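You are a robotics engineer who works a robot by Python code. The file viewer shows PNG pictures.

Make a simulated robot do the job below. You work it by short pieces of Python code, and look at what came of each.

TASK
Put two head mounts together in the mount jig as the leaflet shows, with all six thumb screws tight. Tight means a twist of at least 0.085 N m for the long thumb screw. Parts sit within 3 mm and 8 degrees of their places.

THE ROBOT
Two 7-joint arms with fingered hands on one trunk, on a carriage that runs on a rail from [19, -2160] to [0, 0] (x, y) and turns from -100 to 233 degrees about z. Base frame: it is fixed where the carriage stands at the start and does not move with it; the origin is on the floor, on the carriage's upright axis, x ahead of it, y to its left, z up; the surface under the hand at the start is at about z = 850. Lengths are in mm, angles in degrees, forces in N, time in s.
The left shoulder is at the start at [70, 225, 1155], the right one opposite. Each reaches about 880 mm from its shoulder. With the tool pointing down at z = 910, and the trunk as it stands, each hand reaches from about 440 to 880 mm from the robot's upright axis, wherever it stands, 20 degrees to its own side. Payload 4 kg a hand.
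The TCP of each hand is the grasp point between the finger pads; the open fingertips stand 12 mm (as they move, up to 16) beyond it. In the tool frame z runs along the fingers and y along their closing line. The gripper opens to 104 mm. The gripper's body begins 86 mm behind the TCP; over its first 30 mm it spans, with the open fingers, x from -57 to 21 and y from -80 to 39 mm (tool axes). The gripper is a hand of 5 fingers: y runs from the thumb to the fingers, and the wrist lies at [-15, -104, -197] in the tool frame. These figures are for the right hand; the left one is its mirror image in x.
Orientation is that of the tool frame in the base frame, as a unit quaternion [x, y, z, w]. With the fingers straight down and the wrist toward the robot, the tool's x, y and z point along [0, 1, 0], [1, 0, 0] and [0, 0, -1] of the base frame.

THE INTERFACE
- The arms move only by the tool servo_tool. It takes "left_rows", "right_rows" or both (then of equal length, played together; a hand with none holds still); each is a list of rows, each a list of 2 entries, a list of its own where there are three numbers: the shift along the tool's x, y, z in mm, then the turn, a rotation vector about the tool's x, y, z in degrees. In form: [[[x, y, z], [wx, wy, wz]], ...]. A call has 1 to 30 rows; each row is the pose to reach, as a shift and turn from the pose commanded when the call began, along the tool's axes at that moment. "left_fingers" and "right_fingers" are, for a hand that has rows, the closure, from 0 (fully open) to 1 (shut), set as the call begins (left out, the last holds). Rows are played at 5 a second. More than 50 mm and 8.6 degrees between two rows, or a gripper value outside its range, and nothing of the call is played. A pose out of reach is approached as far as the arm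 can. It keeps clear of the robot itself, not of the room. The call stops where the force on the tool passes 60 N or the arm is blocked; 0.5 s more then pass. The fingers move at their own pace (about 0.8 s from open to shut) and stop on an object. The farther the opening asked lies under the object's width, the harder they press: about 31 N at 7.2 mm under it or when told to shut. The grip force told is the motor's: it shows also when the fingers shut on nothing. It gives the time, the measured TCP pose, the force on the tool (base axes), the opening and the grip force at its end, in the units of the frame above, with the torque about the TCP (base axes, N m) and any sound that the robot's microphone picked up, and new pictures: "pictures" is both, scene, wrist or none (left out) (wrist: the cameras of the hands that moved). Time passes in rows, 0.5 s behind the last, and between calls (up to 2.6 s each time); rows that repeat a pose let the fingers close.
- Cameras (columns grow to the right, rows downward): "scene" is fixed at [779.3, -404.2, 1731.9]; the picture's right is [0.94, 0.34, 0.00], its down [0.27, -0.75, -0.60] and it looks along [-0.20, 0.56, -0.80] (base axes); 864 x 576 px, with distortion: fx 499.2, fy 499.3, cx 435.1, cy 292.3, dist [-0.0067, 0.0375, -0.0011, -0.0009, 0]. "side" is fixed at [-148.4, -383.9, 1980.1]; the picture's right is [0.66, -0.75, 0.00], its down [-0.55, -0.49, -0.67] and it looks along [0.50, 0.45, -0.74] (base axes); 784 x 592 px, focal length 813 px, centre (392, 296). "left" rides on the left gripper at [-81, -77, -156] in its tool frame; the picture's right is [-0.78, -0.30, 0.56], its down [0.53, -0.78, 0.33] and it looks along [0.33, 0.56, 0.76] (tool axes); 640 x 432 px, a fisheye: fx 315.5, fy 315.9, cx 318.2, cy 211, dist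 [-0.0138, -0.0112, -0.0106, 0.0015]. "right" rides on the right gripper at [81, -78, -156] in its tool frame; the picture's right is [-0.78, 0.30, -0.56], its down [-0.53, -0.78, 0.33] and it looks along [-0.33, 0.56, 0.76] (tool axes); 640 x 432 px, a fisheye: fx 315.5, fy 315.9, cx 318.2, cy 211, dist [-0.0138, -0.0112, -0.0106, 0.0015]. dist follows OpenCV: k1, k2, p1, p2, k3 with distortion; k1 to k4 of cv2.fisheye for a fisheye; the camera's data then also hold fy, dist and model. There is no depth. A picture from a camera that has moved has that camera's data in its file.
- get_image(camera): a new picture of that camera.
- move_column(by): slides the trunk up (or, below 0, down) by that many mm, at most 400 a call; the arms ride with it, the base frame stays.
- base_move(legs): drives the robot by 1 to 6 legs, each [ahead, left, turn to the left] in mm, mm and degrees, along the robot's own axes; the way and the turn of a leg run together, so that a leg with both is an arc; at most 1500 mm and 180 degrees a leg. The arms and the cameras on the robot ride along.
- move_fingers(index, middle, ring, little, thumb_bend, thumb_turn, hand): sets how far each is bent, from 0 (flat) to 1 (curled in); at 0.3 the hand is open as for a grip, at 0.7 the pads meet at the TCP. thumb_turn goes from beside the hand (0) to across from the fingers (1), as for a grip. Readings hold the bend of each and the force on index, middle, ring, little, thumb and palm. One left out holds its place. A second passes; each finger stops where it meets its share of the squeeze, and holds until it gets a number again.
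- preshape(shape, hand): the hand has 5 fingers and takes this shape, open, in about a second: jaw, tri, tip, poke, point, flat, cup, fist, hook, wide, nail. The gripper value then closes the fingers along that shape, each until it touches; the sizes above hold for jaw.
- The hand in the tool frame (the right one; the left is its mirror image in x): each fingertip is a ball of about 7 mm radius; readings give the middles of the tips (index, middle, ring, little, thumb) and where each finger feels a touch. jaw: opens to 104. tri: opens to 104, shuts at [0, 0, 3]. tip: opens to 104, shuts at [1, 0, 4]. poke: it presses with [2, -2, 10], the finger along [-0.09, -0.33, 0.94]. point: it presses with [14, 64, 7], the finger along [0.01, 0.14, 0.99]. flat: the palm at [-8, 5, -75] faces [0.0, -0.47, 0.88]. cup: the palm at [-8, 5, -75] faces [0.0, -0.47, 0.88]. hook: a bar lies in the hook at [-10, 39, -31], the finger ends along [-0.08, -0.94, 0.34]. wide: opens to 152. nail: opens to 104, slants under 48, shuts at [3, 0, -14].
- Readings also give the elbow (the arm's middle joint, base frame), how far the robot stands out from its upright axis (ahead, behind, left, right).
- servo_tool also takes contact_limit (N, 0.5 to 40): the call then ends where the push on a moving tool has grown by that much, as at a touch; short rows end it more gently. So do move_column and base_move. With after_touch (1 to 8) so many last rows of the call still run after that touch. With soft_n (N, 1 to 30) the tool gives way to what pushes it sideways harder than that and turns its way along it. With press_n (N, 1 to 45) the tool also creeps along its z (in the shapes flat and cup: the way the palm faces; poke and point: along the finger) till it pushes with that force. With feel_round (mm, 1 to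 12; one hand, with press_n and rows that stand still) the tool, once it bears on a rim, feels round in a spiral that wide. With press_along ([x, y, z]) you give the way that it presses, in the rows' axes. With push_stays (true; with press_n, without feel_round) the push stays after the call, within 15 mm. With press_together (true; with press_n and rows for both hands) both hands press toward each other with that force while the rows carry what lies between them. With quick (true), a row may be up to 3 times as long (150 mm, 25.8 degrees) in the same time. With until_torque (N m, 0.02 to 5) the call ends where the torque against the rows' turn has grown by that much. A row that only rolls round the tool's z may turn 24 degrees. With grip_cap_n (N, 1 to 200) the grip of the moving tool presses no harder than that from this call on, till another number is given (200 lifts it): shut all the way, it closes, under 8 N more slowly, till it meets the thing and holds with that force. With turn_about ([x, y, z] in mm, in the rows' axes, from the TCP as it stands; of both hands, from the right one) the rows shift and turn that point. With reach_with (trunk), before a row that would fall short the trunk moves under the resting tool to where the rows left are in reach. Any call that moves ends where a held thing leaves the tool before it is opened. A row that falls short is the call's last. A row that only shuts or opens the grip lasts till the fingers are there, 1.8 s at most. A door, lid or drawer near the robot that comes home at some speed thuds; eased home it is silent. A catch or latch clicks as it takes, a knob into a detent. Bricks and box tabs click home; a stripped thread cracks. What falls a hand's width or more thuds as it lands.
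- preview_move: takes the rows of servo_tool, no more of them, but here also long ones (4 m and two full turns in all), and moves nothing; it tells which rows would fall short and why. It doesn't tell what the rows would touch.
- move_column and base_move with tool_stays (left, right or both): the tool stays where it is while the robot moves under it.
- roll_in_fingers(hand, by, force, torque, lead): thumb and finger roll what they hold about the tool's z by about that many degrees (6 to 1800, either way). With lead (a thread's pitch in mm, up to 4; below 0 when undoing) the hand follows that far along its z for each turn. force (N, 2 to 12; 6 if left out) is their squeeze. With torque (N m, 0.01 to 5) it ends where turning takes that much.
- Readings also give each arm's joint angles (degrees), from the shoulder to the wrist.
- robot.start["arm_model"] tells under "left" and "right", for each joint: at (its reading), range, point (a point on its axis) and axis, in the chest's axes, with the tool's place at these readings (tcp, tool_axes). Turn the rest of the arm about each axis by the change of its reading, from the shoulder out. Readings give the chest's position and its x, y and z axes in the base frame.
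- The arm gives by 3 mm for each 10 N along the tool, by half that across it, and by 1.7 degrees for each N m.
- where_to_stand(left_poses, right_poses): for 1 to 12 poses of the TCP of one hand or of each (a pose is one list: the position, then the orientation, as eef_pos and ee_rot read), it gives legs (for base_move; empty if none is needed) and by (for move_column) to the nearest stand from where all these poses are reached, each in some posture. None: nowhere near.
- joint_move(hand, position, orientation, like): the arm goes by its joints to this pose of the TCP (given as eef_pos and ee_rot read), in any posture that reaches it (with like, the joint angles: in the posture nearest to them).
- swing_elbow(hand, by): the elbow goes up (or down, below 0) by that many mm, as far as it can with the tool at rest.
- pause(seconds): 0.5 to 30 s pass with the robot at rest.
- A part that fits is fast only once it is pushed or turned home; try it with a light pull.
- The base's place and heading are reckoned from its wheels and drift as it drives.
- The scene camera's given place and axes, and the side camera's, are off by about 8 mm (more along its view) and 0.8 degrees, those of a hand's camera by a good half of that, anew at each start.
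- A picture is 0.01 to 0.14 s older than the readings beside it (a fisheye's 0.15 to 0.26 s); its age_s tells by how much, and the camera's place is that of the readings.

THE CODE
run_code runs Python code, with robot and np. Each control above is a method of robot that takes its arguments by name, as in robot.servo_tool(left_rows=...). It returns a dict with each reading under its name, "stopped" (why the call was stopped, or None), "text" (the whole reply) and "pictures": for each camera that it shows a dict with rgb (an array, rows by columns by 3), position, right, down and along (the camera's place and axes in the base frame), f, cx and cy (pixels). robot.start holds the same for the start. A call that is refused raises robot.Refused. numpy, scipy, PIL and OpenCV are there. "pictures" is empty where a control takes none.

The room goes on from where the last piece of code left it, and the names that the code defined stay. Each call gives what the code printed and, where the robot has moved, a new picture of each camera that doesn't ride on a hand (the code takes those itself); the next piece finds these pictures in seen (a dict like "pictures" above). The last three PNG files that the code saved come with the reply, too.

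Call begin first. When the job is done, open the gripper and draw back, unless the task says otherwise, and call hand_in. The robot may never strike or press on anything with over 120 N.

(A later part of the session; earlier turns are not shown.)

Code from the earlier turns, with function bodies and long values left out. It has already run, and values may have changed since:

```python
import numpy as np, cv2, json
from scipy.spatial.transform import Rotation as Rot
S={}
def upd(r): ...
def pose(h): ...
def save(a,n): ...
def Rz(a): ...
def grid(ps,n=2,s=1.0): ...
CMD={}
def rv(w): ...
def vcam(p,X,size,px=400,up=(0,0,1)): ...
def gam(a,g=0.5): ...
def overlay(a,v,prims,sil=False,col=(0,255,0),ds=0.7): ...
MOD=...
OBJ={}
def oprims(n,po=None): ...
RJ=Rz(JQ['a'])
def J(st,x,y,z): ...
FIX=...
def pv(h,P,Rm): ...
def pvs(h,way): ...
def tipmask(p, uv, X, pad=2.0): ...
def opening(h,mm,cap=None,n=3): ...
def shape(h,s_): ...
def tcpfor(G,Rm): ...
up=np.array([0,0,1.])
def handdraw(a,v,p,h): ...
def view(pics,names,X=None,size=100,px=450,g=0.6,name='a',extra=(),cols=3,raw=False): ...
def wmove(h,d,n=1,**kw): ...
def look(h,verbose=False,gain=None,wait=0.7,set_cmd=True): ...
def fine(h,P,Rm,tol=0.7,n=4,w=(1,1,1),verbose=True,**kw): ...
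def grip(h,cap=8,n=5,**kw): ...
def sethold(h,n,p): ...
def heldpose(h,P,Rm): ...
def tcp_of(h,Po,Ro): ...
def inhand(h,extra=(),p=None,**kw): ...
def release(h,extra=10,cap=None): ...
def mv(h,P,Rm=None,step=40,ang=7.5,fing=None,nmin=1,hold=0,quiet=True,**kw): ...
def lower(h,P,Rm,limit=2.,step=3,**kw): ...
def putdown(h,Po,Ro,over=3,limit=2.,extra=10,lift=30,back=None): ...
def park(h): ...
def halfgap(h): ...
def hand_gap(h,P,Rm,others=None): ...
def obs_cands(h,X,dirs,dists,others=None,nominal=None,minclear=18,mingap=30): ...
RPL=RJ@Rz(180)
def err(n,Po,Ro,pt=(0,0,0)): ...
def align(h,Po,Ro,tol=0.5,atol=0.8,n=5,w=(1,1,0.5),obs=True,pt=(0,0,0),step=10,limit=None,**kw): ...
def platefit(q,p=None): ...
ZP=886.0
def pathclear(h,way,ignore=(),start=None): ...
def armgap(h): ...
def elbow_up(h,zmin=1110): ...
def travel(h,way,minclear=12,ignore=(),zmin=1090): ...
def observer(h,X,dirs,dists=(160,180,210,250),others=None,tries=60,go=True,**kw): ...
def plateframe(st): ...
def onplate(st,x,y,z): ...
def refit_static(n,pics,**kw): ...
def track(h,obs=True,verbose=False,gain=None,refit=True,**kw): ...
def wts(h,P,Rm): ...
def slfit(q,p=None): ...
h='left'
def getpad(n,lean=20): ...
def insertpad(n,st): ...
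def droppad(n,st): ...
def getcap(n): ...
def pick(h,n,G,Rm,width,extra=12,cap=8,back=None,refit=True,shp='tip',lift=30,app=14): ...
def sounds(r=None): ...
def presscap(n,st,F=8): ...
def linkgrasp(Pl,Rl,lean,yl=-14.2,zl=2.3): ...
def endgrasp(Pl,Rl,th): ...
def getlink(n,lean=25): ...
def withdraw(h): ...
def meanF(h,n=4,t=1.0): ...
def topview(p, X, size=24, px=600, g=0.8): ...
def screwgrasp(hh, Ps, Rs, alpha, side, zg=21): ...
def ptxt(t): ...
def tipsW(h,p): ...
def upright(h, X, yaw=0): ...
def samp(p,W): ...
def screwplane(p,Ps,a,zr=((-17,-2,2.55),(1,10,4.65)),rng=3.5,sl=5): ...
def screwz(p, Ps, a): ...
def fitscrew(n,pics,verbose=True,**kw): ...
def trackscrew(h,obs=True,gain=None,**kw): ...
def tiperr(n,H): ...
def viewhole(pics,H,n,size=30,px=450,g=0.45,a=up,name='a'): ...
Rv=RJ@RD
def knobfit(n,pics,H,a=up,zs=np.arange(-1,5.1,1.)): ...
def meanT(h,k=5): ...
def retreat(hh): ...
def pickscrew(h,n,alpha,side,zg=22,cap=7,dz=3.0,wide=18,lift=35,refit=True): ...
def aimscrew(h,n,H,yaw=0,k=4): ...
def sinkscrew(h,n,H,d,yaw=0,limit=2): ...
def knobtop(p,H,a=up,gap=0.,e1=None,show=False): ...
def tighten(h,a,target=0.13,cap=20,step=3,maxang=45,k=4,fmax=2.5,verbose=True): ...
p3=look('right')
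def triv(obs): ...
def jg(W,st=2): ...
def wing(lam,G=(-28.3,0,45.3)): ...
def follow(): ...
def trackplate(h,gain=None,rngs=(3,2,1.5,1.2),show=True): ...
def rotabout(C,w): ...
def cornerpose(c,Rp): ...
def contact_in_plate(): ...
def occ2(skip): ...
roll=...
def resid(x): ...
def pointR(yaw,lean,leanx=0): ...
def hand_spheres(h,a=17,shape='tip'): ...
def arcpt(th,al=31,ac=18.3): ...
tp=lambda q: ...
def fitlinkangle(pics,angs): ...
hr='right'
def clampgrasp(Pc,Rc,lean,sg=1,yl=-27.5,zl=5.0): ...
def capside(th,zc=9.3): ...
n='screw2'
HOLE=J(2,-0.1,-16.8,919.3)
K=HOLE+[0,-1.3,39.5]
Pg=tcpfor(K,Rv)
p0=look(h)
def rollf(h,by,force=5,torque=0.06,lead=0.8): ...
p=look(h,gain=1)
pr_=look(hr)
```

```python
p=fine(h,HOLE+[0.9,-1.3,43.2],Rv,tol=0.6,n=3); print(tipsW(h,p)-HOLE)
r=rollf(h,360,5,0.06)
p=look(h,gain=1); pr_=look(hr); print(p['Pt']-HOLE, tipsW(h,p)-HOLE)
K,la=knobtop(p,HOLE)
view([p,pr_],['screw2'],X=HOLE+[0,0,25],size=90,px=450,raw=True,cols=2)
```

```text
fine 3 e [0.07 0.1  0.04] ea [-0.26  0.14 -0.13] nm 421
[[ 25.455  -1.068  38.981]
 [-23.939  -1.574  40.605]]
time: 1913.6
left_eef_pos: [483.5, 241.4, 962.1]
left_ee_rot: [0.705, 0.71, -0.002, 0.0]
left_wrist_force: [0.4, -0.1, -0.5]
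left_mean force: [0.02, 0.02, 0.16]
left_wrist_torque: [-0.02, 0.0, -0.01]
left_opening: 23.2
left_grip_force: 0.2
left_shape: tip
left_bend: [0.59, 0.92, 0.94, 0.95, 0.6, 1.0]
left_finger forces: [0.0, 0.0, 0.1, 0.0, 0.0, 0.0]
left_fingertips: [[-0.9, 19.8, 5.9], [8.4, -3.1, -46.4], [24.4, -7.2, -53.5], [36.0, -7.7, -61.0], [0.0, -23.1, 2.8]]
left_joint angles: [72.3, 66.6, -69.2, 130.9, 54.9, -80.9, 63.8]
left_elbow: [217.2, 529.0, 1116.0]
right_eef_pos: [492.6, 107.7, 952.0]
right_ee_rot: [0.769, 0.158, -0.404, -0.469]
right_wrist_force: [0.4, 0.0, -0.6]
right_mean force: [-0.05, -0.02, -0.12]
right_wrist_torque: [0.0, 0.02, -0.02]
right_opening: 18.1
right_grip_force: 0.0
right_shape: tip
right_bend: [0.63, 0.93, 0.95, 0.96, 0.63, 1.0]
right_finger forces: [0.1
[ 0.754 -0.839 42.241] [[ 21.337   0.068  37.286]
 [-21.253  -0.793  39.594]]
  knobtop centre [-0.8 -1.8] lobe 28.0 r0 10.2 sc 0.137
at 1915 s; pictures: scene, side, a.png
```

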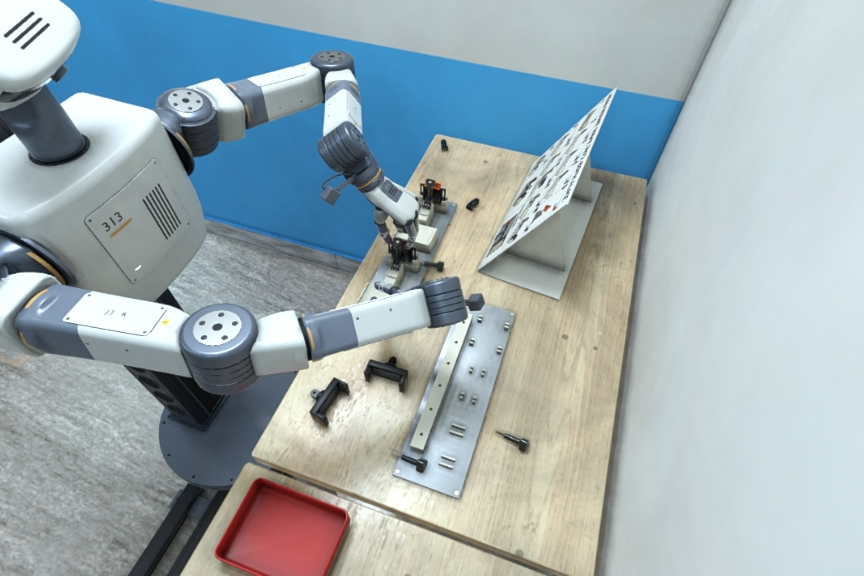

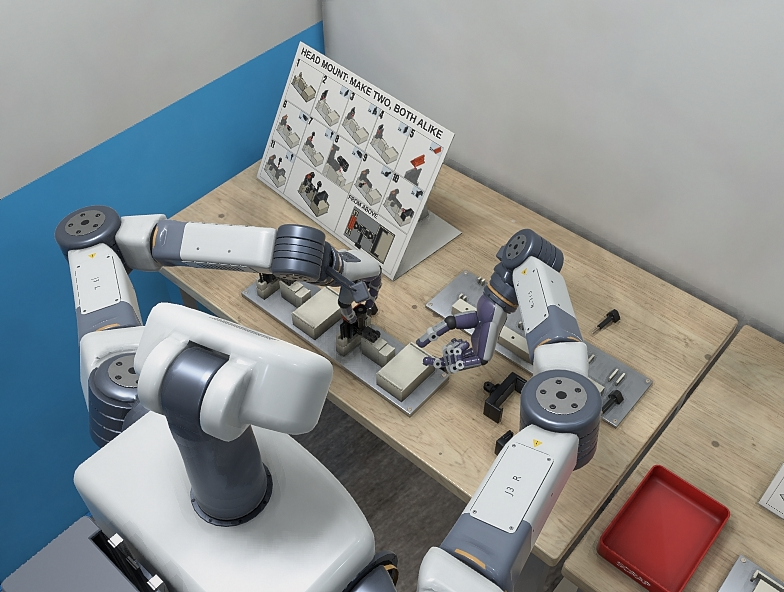

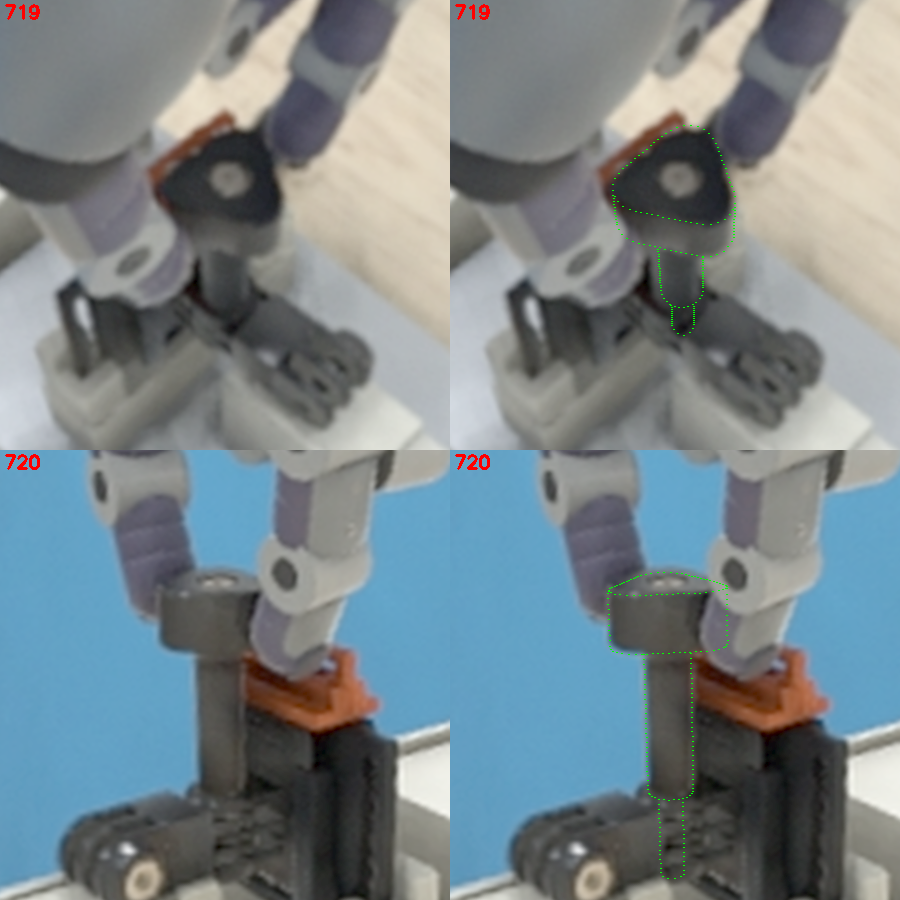

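```python
print(r['text'][900:]); 
def rollf(h,by,force=5,torque=0.06,lead=0.8):
    kw=dict(hand=h,by=by,force=force)
    if torque: kw['torque']=torque
    if lead: kw['lead']=lead
    r=upd(robot.roll_in_fingers(**kw)); print('  roll',{k:v for k,v in r.items() if not k.startswith(('left','right','text','pictures','chest','base','trunk','stands'))}); CMD[h]=pose(h); return r
print(r.keys())
```

```text
, 0.1, 0.0, 0.0, 0.1, 0.1]
right_fingertips: [[0.0, 14.0, 4.0], [-9.0, -3.9, -47.2], [-24.7, -6.4, -55.0], [-35.6, -8.1, -61.3], [-0.2, -17.7, 2.9]]
right_joint angles: [86.7, -6.0, -98.1, 37.5, -46.9, 107.4, -78.2]
right_elbow: [406.4, -172.3, 1133.0]
trunk travel left (down, up): [-651.0, 289.0]
robot x, y, heading: [-0.7, -0.2, -0.2]
stands out: [713.0, 228.0, 600.0, 2381.0]
chest position: [0.3, -0.9, 1155.1]
chest axes: [[1.0, 0.0, 0.0], [0.0, 1.0, 0.0], [0.0, 0.0, 1.0]]
fingers rolled: 358.0
strokes: 12
dict_keys(['stopped', 'text', 'time', 'left_eef_pos', 'left_ee_rot', 'left_wrist_force', 'left_mean force', 'left_wrist_torque', 'left_opening', 'left_grip_force', 'left_shape', 'left_bend', 'left_finger forces', 'left_fingertips', 'left_joint angles', 'left_elbow', 'right_eef_pos', 'right_ee_rot', 'right_wrist_force', 'right_mean force', 'right_wrist_torque', 'right_opening', 'right_grip_force', 'right_shape', 'right_bend', 'right_finger forces', 'right_fingertips', 'right_joint angles', 'right_elbow', 'trunk travel left (down, up)', 'robot x, y, heading', 'stands out', 'chest position', 'chest axes', 'fingers rolled', 'strokes', 'pictures'])
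at 1915 s; pictures: none, as the robot has not moved
```

```python
r=rollf(h,50,5,0.06)
p=look(h,gain=1); pr_=look(hr); print(p['Pt']-HOLE, tipsW(h,p)-HOLE)
K,la=knobtop(p,HOLE)
save(grid([topview(p,HOLE+[0,0,43.2],40,450),gam(vcam(pr_,HOLE+[0,0,20],70,450)['rgb'],0.6)],2),'a')
```

```text
roll {'stopped': None, 'time': 1923.9, 'robot x, y, heading': [-0.7, -0.2, -0.2], 'fingers rolled': 49.0, 'strokes': 3}
[ 0.839 -0.9   42.245] [[ 21.526  -0.685  38.482]
 [-21.877   0.041  39.209]]
  knobtop centre [-0.6 -1.8] lobe 24.0 r0 10.2 sc 0.139
at 1925 s; pictures: scene, side, a.png
```

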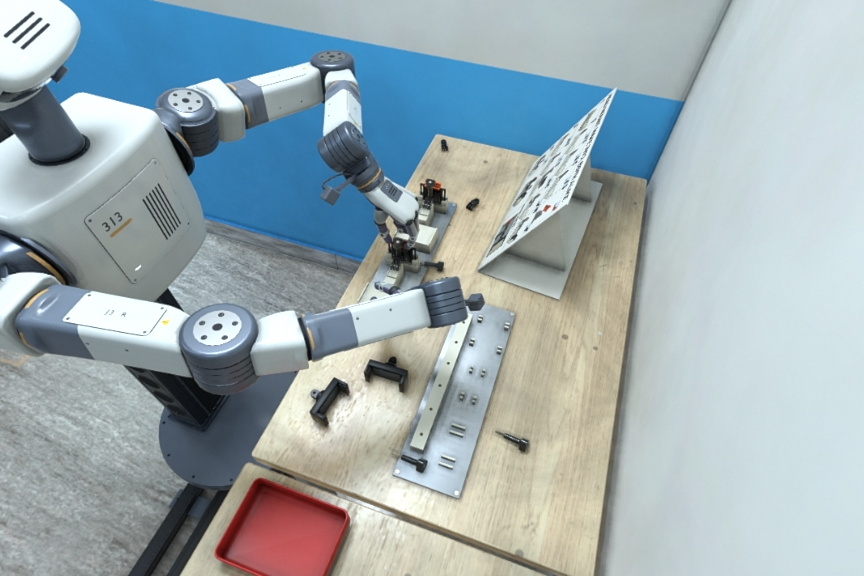

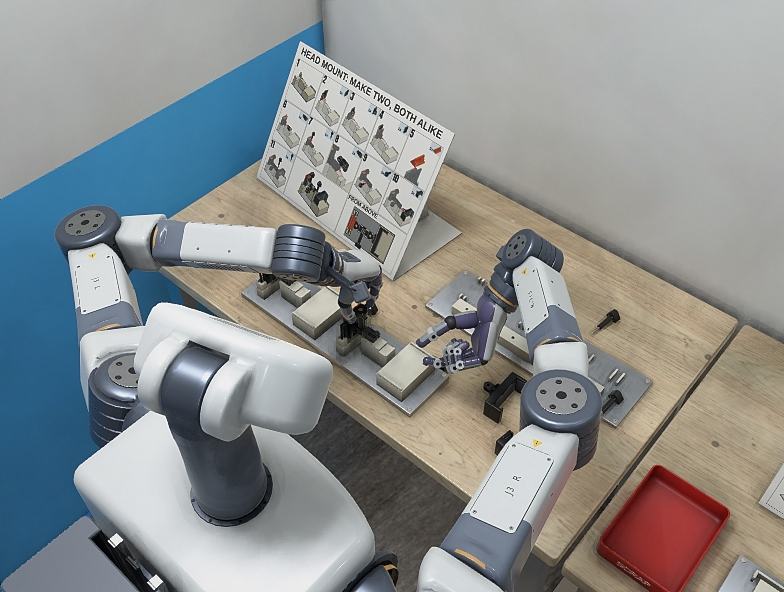

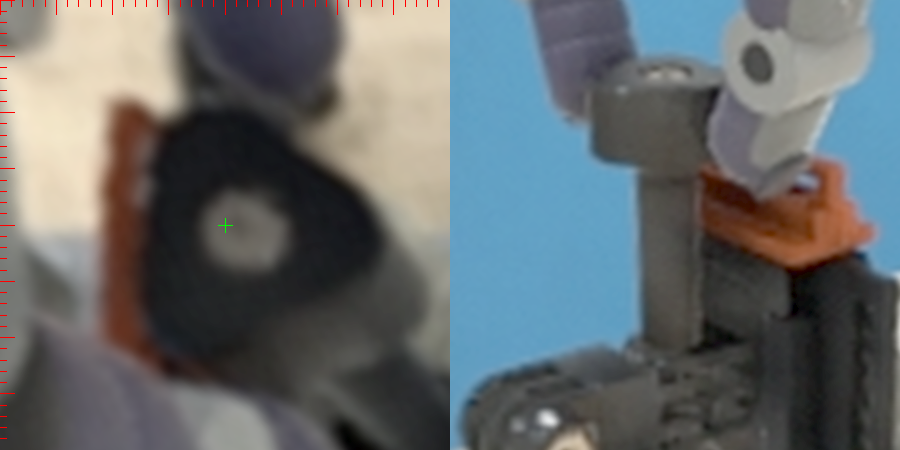

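```python
opening(h,34); wmove(h,[0,0,35],3); p=look(h,gain=1); pr_=look(hr); print(jg(pr_['position']),jg(p['position']))
K,la=knobtop(p,HOLE)
print([np.round(np.r_[V.min(0),V.max(0)],1).tolist() for V in MOD['cap']()])
v=vcam(pr_,HOLE+[0,8,25],70,700)
save(grid([gam(v['rgb'],0.6),overlay(gam(v['rgb'],0.6),v,oprims('capA')+oprims('screw2'),ds=1.0)],2),'a')
```

```text
[ 185.3 -153.9 1016.4] [ -83.8  -96.4 1156.3]
  knobtop centre [-0.6 -1.6] lobe 25.0 r0 10.2 sc 0.128
[[-18.6, -8.6, 0.0, 18.6, 8.6, 2.6], [-18.6, -4.3, 2.6, 18.6, 4.3, 7.0], [-18.6, -1.9, 10.3, 18.6, 1.9, 13.7], [16.1, -1.9, 7.0, 18.6, 1.9, 10.3], [-18.6, -1.9, 7.0, -16.1, 1.9, 10.3]]
at 1929 s; pictures: scene, side, a.png
```

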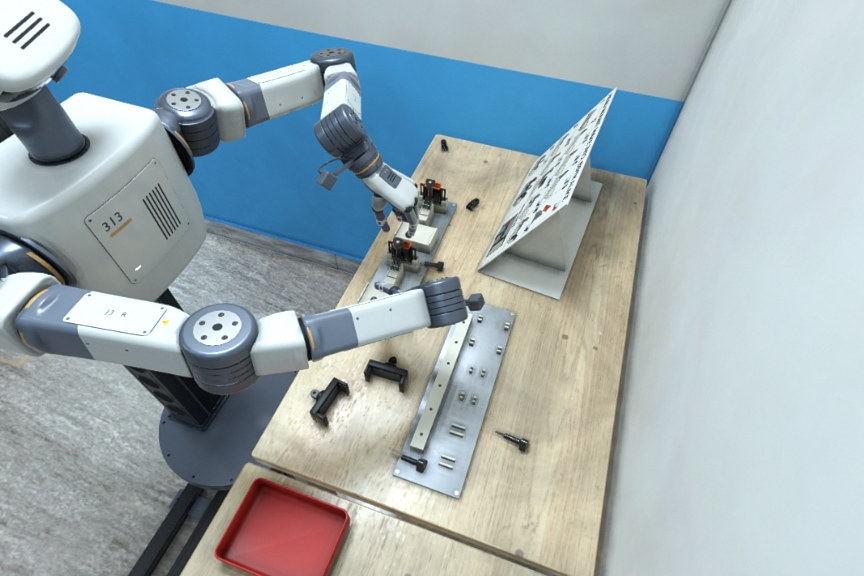

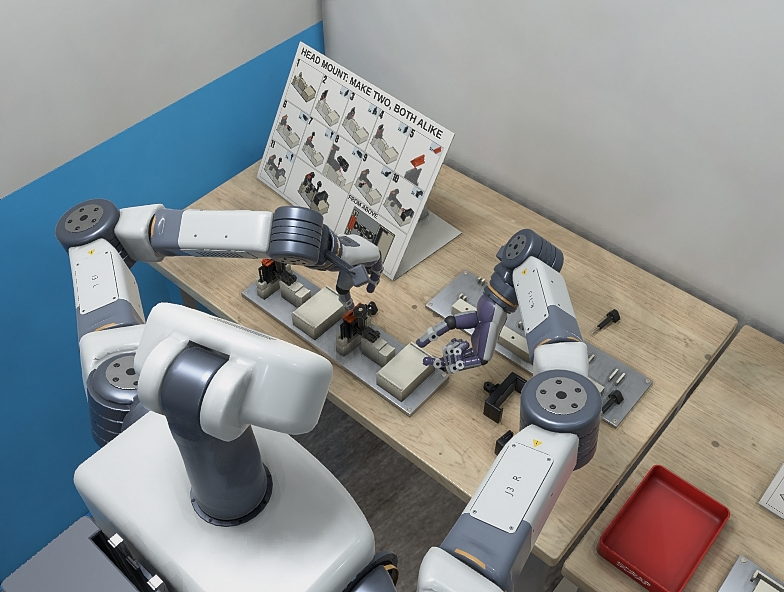

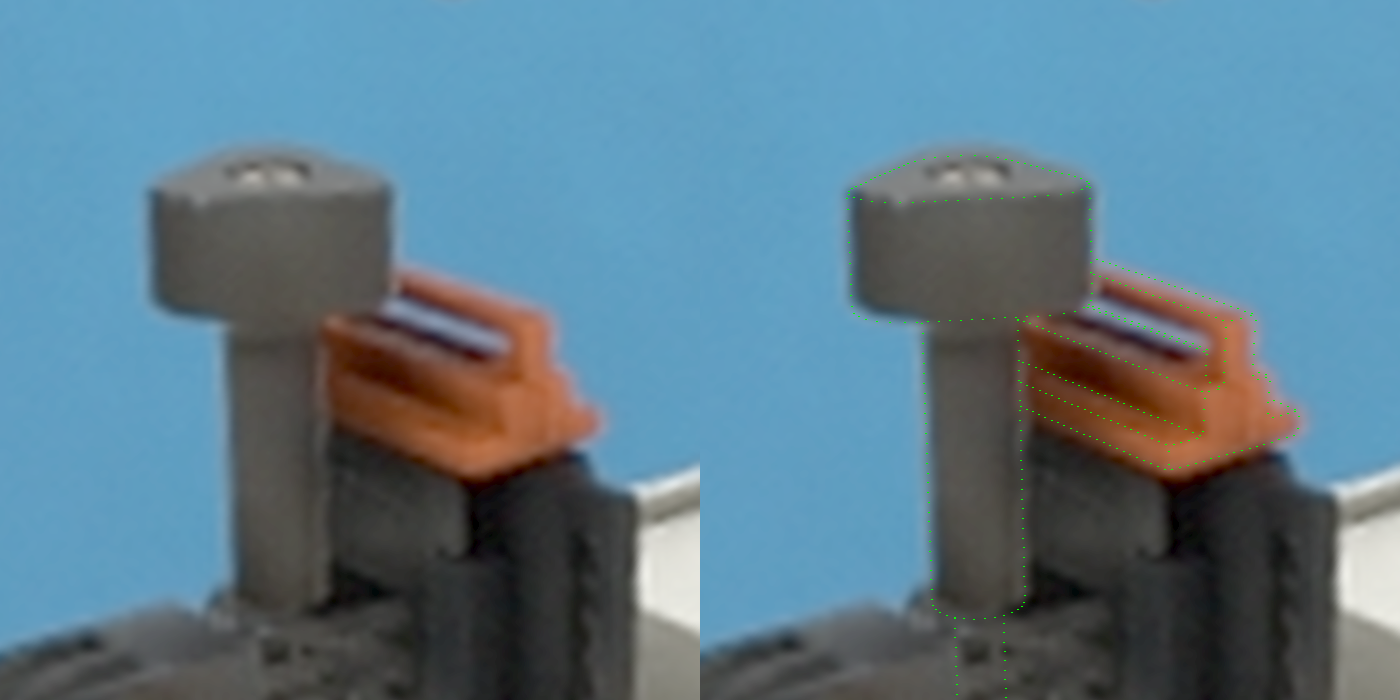

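```python
wmove(h,[0,0,15],2); shape(h,'tri')
for o in (44,36,28,22,16,10):
    opening(h,o,n=4); print(o,S[h+'_opening'],S[h+'_fingertips'])
opening(h,36,n=4)
p=look(h); pr_=look(hr); print(p['Pt']-HOLE)
save(grid([gam(vcam(p,p['Pt'],110,500)['rgb'],0.7),gam(vcam(pr_,p['Pt'],110,500)['rgb'],0.7)],2),'a')
```

```text
44 42.7 [[-10.0, 29.4, 4.2], [9.0, 29.4, 4.5], [25.8, -6.7, -55.1], [36.0, -7.5, -62.0], [0.2, -29.8, 3.0]]
36 35.6 [[-9.1, 24.6, 3.8], [9.1, 25.3, 3.8], [25.8, -6.7, -55.1], [36.1, -7.9, -60.2], [-0.1, -25.3, 3.3]]
28 26.5 [[-8.6, 20.8, 3.2], [8.8, 21.1, 3.8], [25.8, -6.7, -55.1], [36.9, -9.3, -60.8], [-0.6, -21.2, 2.3]]
22 22.5 [[-9.5, 17.0, 4.1], [8.8, 17.4, 3.3], [25.8, -6.7, -55.1], [35.6, -9.3, -61.2], [-0.2, -19.7, 2.5]]
16 15.4 [[-9.4, 15.0, 3.8], [9.3, 15.3, 4.4], [25.2, -6.9, -55.9], [35.9, -8.9, -62.3], [-0.8, -16.3, 3.0]]
10 9.7 [[-8.1, 11.9, 3.8], [9.1, 11.5, 4.3], [25.4, -6.3, -54.8], [36.8, -8.2, -60.9], [-0.5, -12.5, 3.0]]
[ 1.608 -0.937 91.206]
at 1942 s; pictures: scene, side, a.png
```

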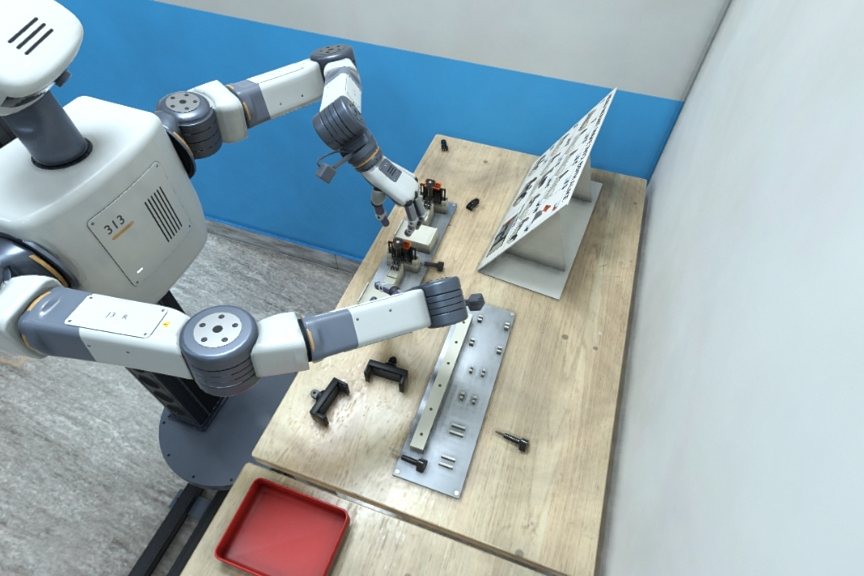

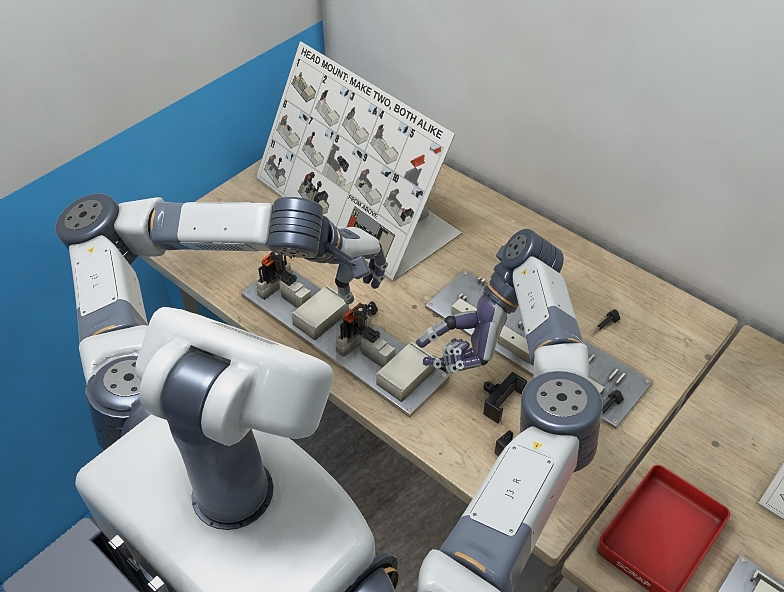

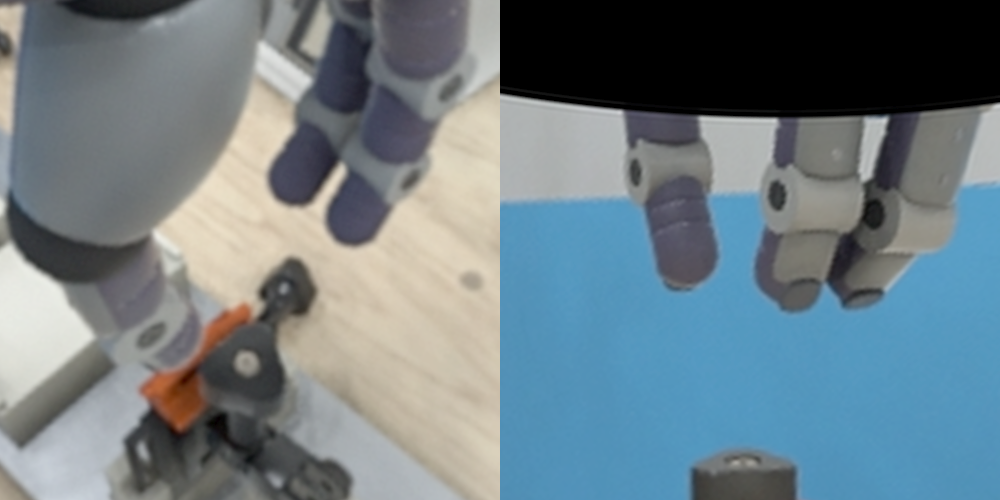

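```python
Kc=HOLE+RJ@[-0.6,-1.7,0]; Rt_=Rz(25)@Rv; Pk=Kc+[0,0,44.0]
opening(h,28); print(pvs(h,[(Pk+[0,0,25],Rt_),(Pk,Rt_),(Pk,Rz(-20)@Rv)]), hand_gap(h,Pk,Rt_), hand_gap(h,Pk,Rz(-20)@Rv))
p=fine(h,Pk+[0,0,18],Rt_,tol=0.8,n=2); K,la=knobtop(p,HOLE,gap=0.3)
p=fine(h,Pk,Rt_,tol=0.6,n=3,step=3,contact_limit=2.5); pr_=look(hr)
print(np.round((np.array(S[h+'_fingertips'])[[0,1,4]]@p['Rt'].T+p['Pt'])-Kc,1),S[h+'_finger forces'])
save(grid([gam(vcam(p,Kc+[0,0,40],90,500)['rgb'],0.7),gam(vcam(pr_,Kc+[0,0,35],90,500)['rgb'],0.7)],2),'a')
```

```text
ok 97.49295481678416 96.1218322345699
  fine 2 e [ 0.43  0.26 -0.55] ea [ 0.03 -0.11 -0.07] nm 341
  knobtop centre [-0.6 -1.8] lobe 27.0 r0 10.2 sc 0.134
  fine 3 e [-0.49 -0.21  0.07] ea [-0.09  0.19  0.23] nm 343
[[ 21.6   0.7  40. ]
 [ 13.9  17.3  39.7]
 [-20.   -9.7  40.7]] [0.0, 0.0, 0.0, 0.0, 0.0, 0.0]
at 1953 s; pictures: scene, side, a.png
```

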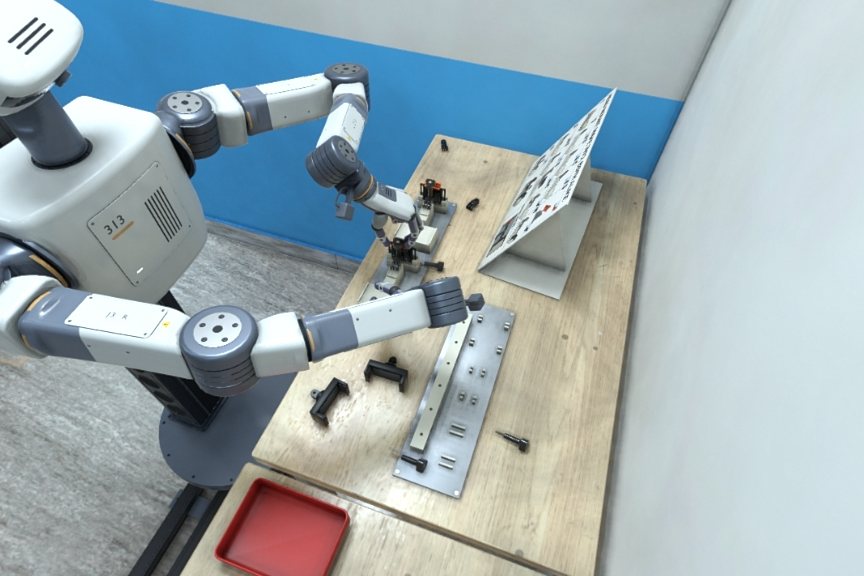

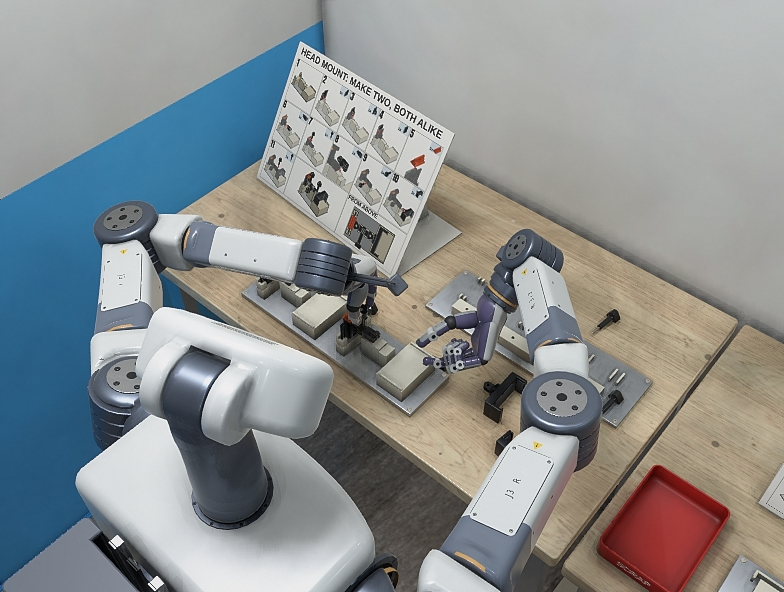

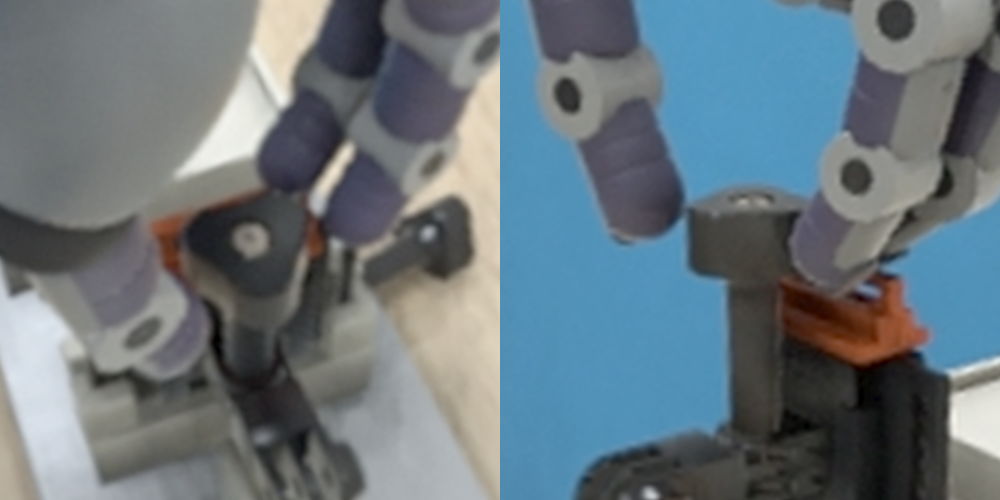

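```python
def tipsall(h,p): return np.array(S[h+'_fingertips'])[[0,1,4]]@p['Rt'].T+p['Pt']
for cap_ in (4,8):
    grip(h,cap_,n=8); T,F=meanT(h,4); print(cap_,np.round(T,3),np.round(F,1),S[h+'_finger forces'],S[h+'_fingertips'],S.get(h+'_touch'))
    if np.linalg.norm(F)>2.5: break
p=look(h,gain=1); pr_=look(hr); print(np.round(tipsall(h,p)-Kc,1))
save(grid([gam(vcam(p,Kc+[0,0,40],90,500)['rgb'],0.7),gam(vcam(pr_,Kc+[0,0,35],90,500)['rgb'],0.7)],2),'a')
```

```text
grip open 15.0 force 3.3 ff [1.1, 1.6, 0.0, 0.0, 2.4, 0.1] F [-0.3, -0.6, -0.5] tips [-8.8 11.5  3.4] [ -0.6 -17.9   3.4] None
4 [ 0.008  0.005 -0.003] [-0.  -0.3  0.2] [1.4, 2.0, 0.0, 0.0, 3.1, 0.0] [[-8.8, 11.5, 3.4], [8.8, 13.6, 3.9], [24.8, -5.1, -61.4], [37.6, -7.1, -67.4], [-0.3, -17.1, 2.8]] [[-5.1, 8.9, 4.0], [4.8, 8.7, 3.9], None, None, [-1.3, -10.0, 3.9]]
  grip open 13.1 force 7.9 ff [3.7, 4.4, 0.1, 0.0, 6.9, 0.0] F [0.7, 0.4, 1.1] tips [-8.9 11.1  5.5] [ -1.  -15.6   2.9] None
8 [ 0.005 -0.018 -0.01 ] [0.6 0.  0.2] [3.7, 4.4, 0.0, 0.0, 6.9, 0.0] [[-8.9, 11.1, 5.5], [7.7, 12.4, 4.0], [25.0, -2.8, -65.4], [37.1, -5.4, -70.1], [-1.0, -15.6, 2.9]] [[-5.7, 8.6, 4.9], [5.0, 8.9, 4.2], None, None, [-0.7, -11.0, 1.5]]
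[[ 13.5  -3.4  38.5]
 [  7.5  12.1  40. ]
 [-14.   -7.8  41.1]]
at 1962 s; pictures: scene, side, a.png
```

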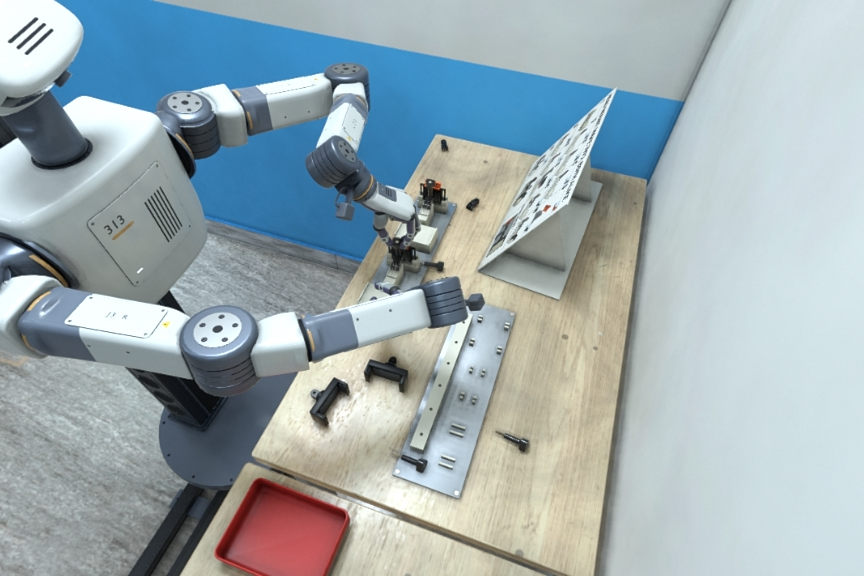

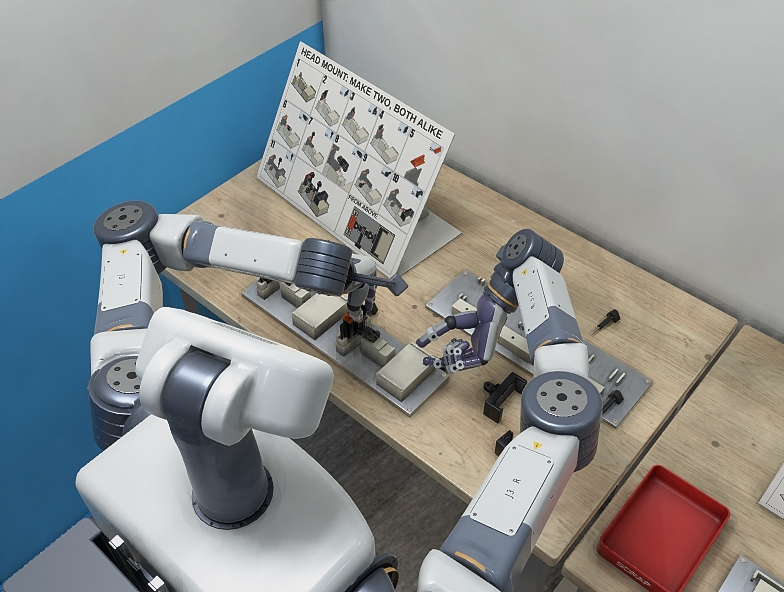

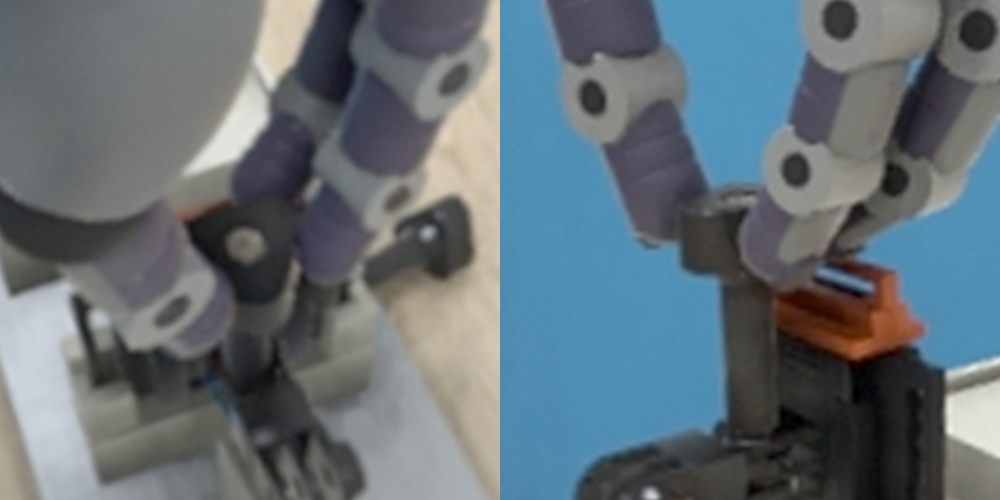

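```python
def twist(h,a,target=0.125,step=3,maxang=36,k=4,fmax=3.0,off=(0,-1.5,0),verbose=True):
    a=np.array(a,float); P0,R0_=CMD[h]; C=P0+R0_@np.array(off,float); ang=0; t=0
    while ang<maxang:
        ang+=step; Q=rv(-a*ang); r=mv(h,C+Q@(P0-C),Q@R0_,nmin=2); T,F=meanT(h,k); t=T@a
        if t>target-0.025: T2,F2=meanT(h,8); T=(T*k+T2*8)/(k+8); F=(F*k+F2*8)/(k+8); t=T@a
        ff=S[h+'_finger forces']
        if verbose: print('  ang',ang,'twist %.3f'%t,'T',np.round(T,2),'F',np.round(F,1),'ff',ff[0],ff[1],ff[4],'tips',np.array(S[h+'_fingertips'])[[0,1,4],:2].tolist(),sounds(r))
        if t>=target or r['stopped'] or np.linalg.norm(F)>fmax or sounds(r): break
    return t,ang
t,a_=twist(h,up,maxang=24)
p=look(h,gain=1); pr_=look(hr); K,la=knobtop(p,HOLE,gap=0.3)
save(grid([gam(vcam(p,Kc+[0,0,40],90,500)['rgb'],0.7),gam(vcam(pr_,Kc+[0,0,25],110,500)['rgb'],0.7)],2),'a')
```

```text
ang 3 twist 0.028 T [0.01 0.01 0.03] F [0.  0.5 0.2] ff 3.2 4.7 7.1 tips [[-8.9, 11.1], [7.7, 12.4], [-1.0, -15.6]] []
  ang 6 twist 0.033 T [0.01 0.02 0.03] F [ 0.2  0.4 -0.2] ff 3.1 4.6 6.8 tips [[-9.1, 9.9], [9.2, 13.8], [-1.2, -16.0]] []
  ang 9 twist 0.053 T [0.01 0.   0.05] F [-0.2  0.3 -0.5] ff 2.4 5.6 6.6 tips [[-9.0, 11.3], [9.7, 12.4], [-1.2, -16.2]] []
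  ang 12 twist 0.090 T [ 0.   -0.01  0.09] F [-0.1  0.7 -0.5] ff 2.2 7.2 7.4 tips [[-9.0, 11.3], [9.7, 12.4], [-1.4, -14.9]] []
  ang 15 twist 0.141 T [0.02 0.   0.14] F [-0.3  0.5 -0.2] ff 2.5 7.9 7.7 tips [[-9.0, 11.3], [9.7, 12.4], [-1.4, -14.9]] []
  knobtop centre [ 0.4 -2.4] lobe 111.0 r0 9.4 sc 0.094
at 1983 s; pictures: scene, side, a.png
```

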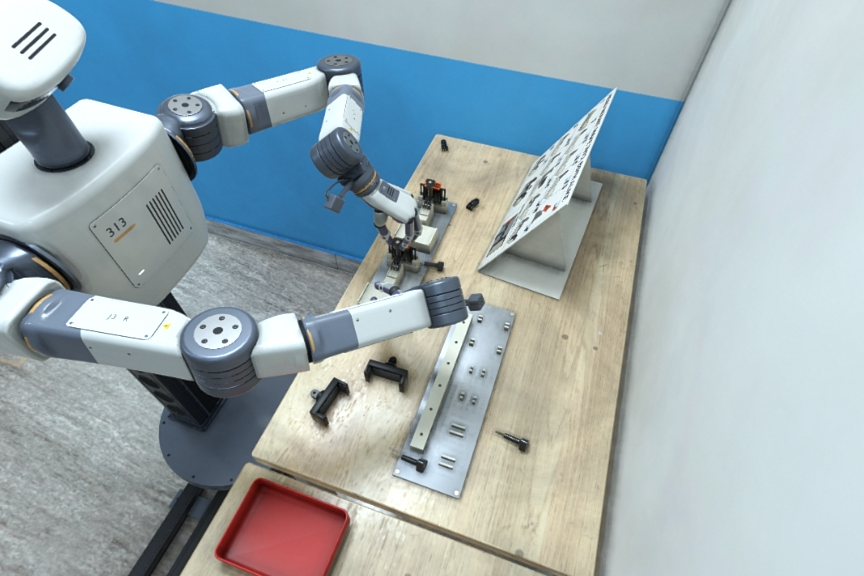

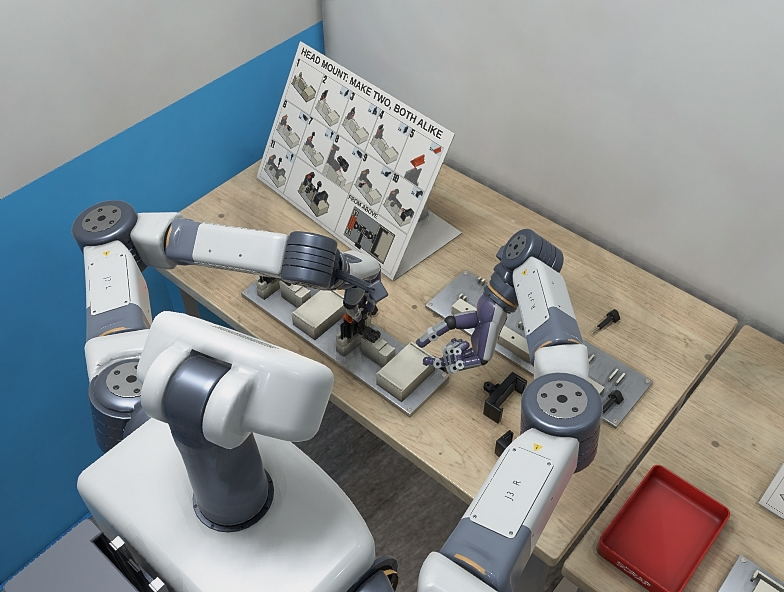

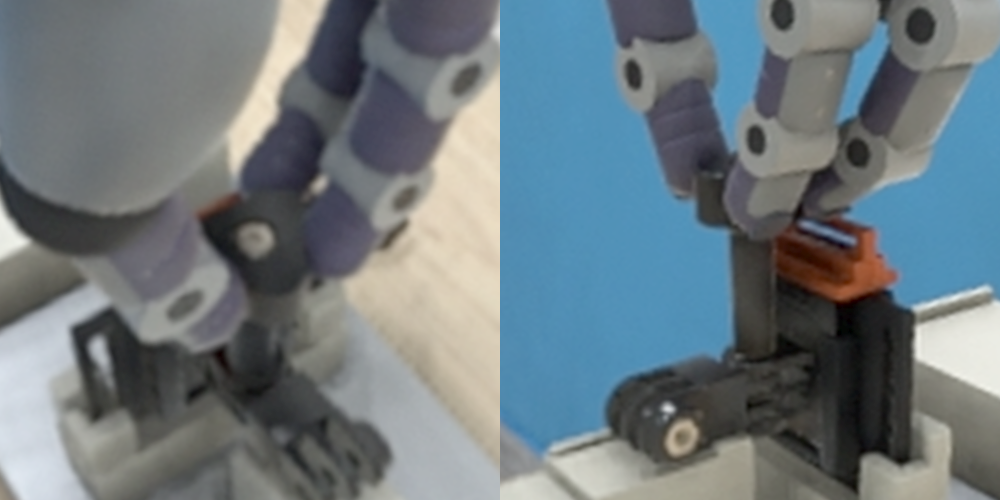

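```python
def untwist(h,a,back=6,off=(0,-1.5,0),op=30,lift=30):
    a=np.array(a,float); P0,R0_=CMD[h]; C=P0+R0_@np.array(off,float); Q=rv(a*back); mv(h,C+Q@(P0-C),Q@R0_,nmin=3); T,F=meanT(h,3); print('  eased: twist %.3f'%(T@a),np.round(F,1))
    opening(h,S[h+'_opening']+5,n=3); r=opening(h,op,n=4); print('  open',S[h+'_opening'],S[h+'_finger forces'],sounds(r)); r=wmove(h,a*lift,4); print(sounds(r))
untwist(h,up)
opening(h,50); p=look(h,gain=1); pr_=look(hr); K,la=knobtop(p,HOLE,gap=0.3)
for k in ('plateA','link2','capA'): refit_static(k,[p,pr_])
print(err('plateA',J(2,0,0,ZP),RPL),err('link2',J(2,0,-17,911.6),RJ),err('capA',*onplate(2,0,0,49.5)))
view([p,pr_],['plateA','link2','capA'],X=HOLE+[0,0,5],size=110,px=480,raw=True,cols=2)
```

```text
eased: twist 0.067 [ 0.3  0.3 -0. ]
  open 30.5 [0.0, 0.0, 0.0, 0.1, 0.0, 0.0] []
[]
  knobtop centre [-0.6 -1.6] lobe 23.0 r0 10.2 sc 0.106
  fit plateA n 445 med 0.36 d [-0.34  0.03  0.11] da [-0.3  0.2  0.2] sd [0.09 0.1  0.18 0.26 0.32 0.19]
  fit link2 n 224 med 0.21 d [ 0.54 -0.65  0.11] da [0.4 0.1 2.9] sd [0.12 0.13 0.13 0.63 0.77 0.44]
  fit capA n 213 med 0.23 d [ 0.15 -0.27 -0.13] da [ 0.7 -0.1  0.5] sd [0.2  0.14 0.17 0.55 0.65 0.54]
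(array([0.088, 0.312, 0.295]), array([ 0.688, -0.312, -0.697])) (array([-0.132, -0.814,  0.007]), array([-1.015,  0.887,  1.875])) (array([-0.231, -0.382,  1.224]), array([-0.476,  1.883,  2.547]))
at 1991 s; pictures: scene, side, a.png
```

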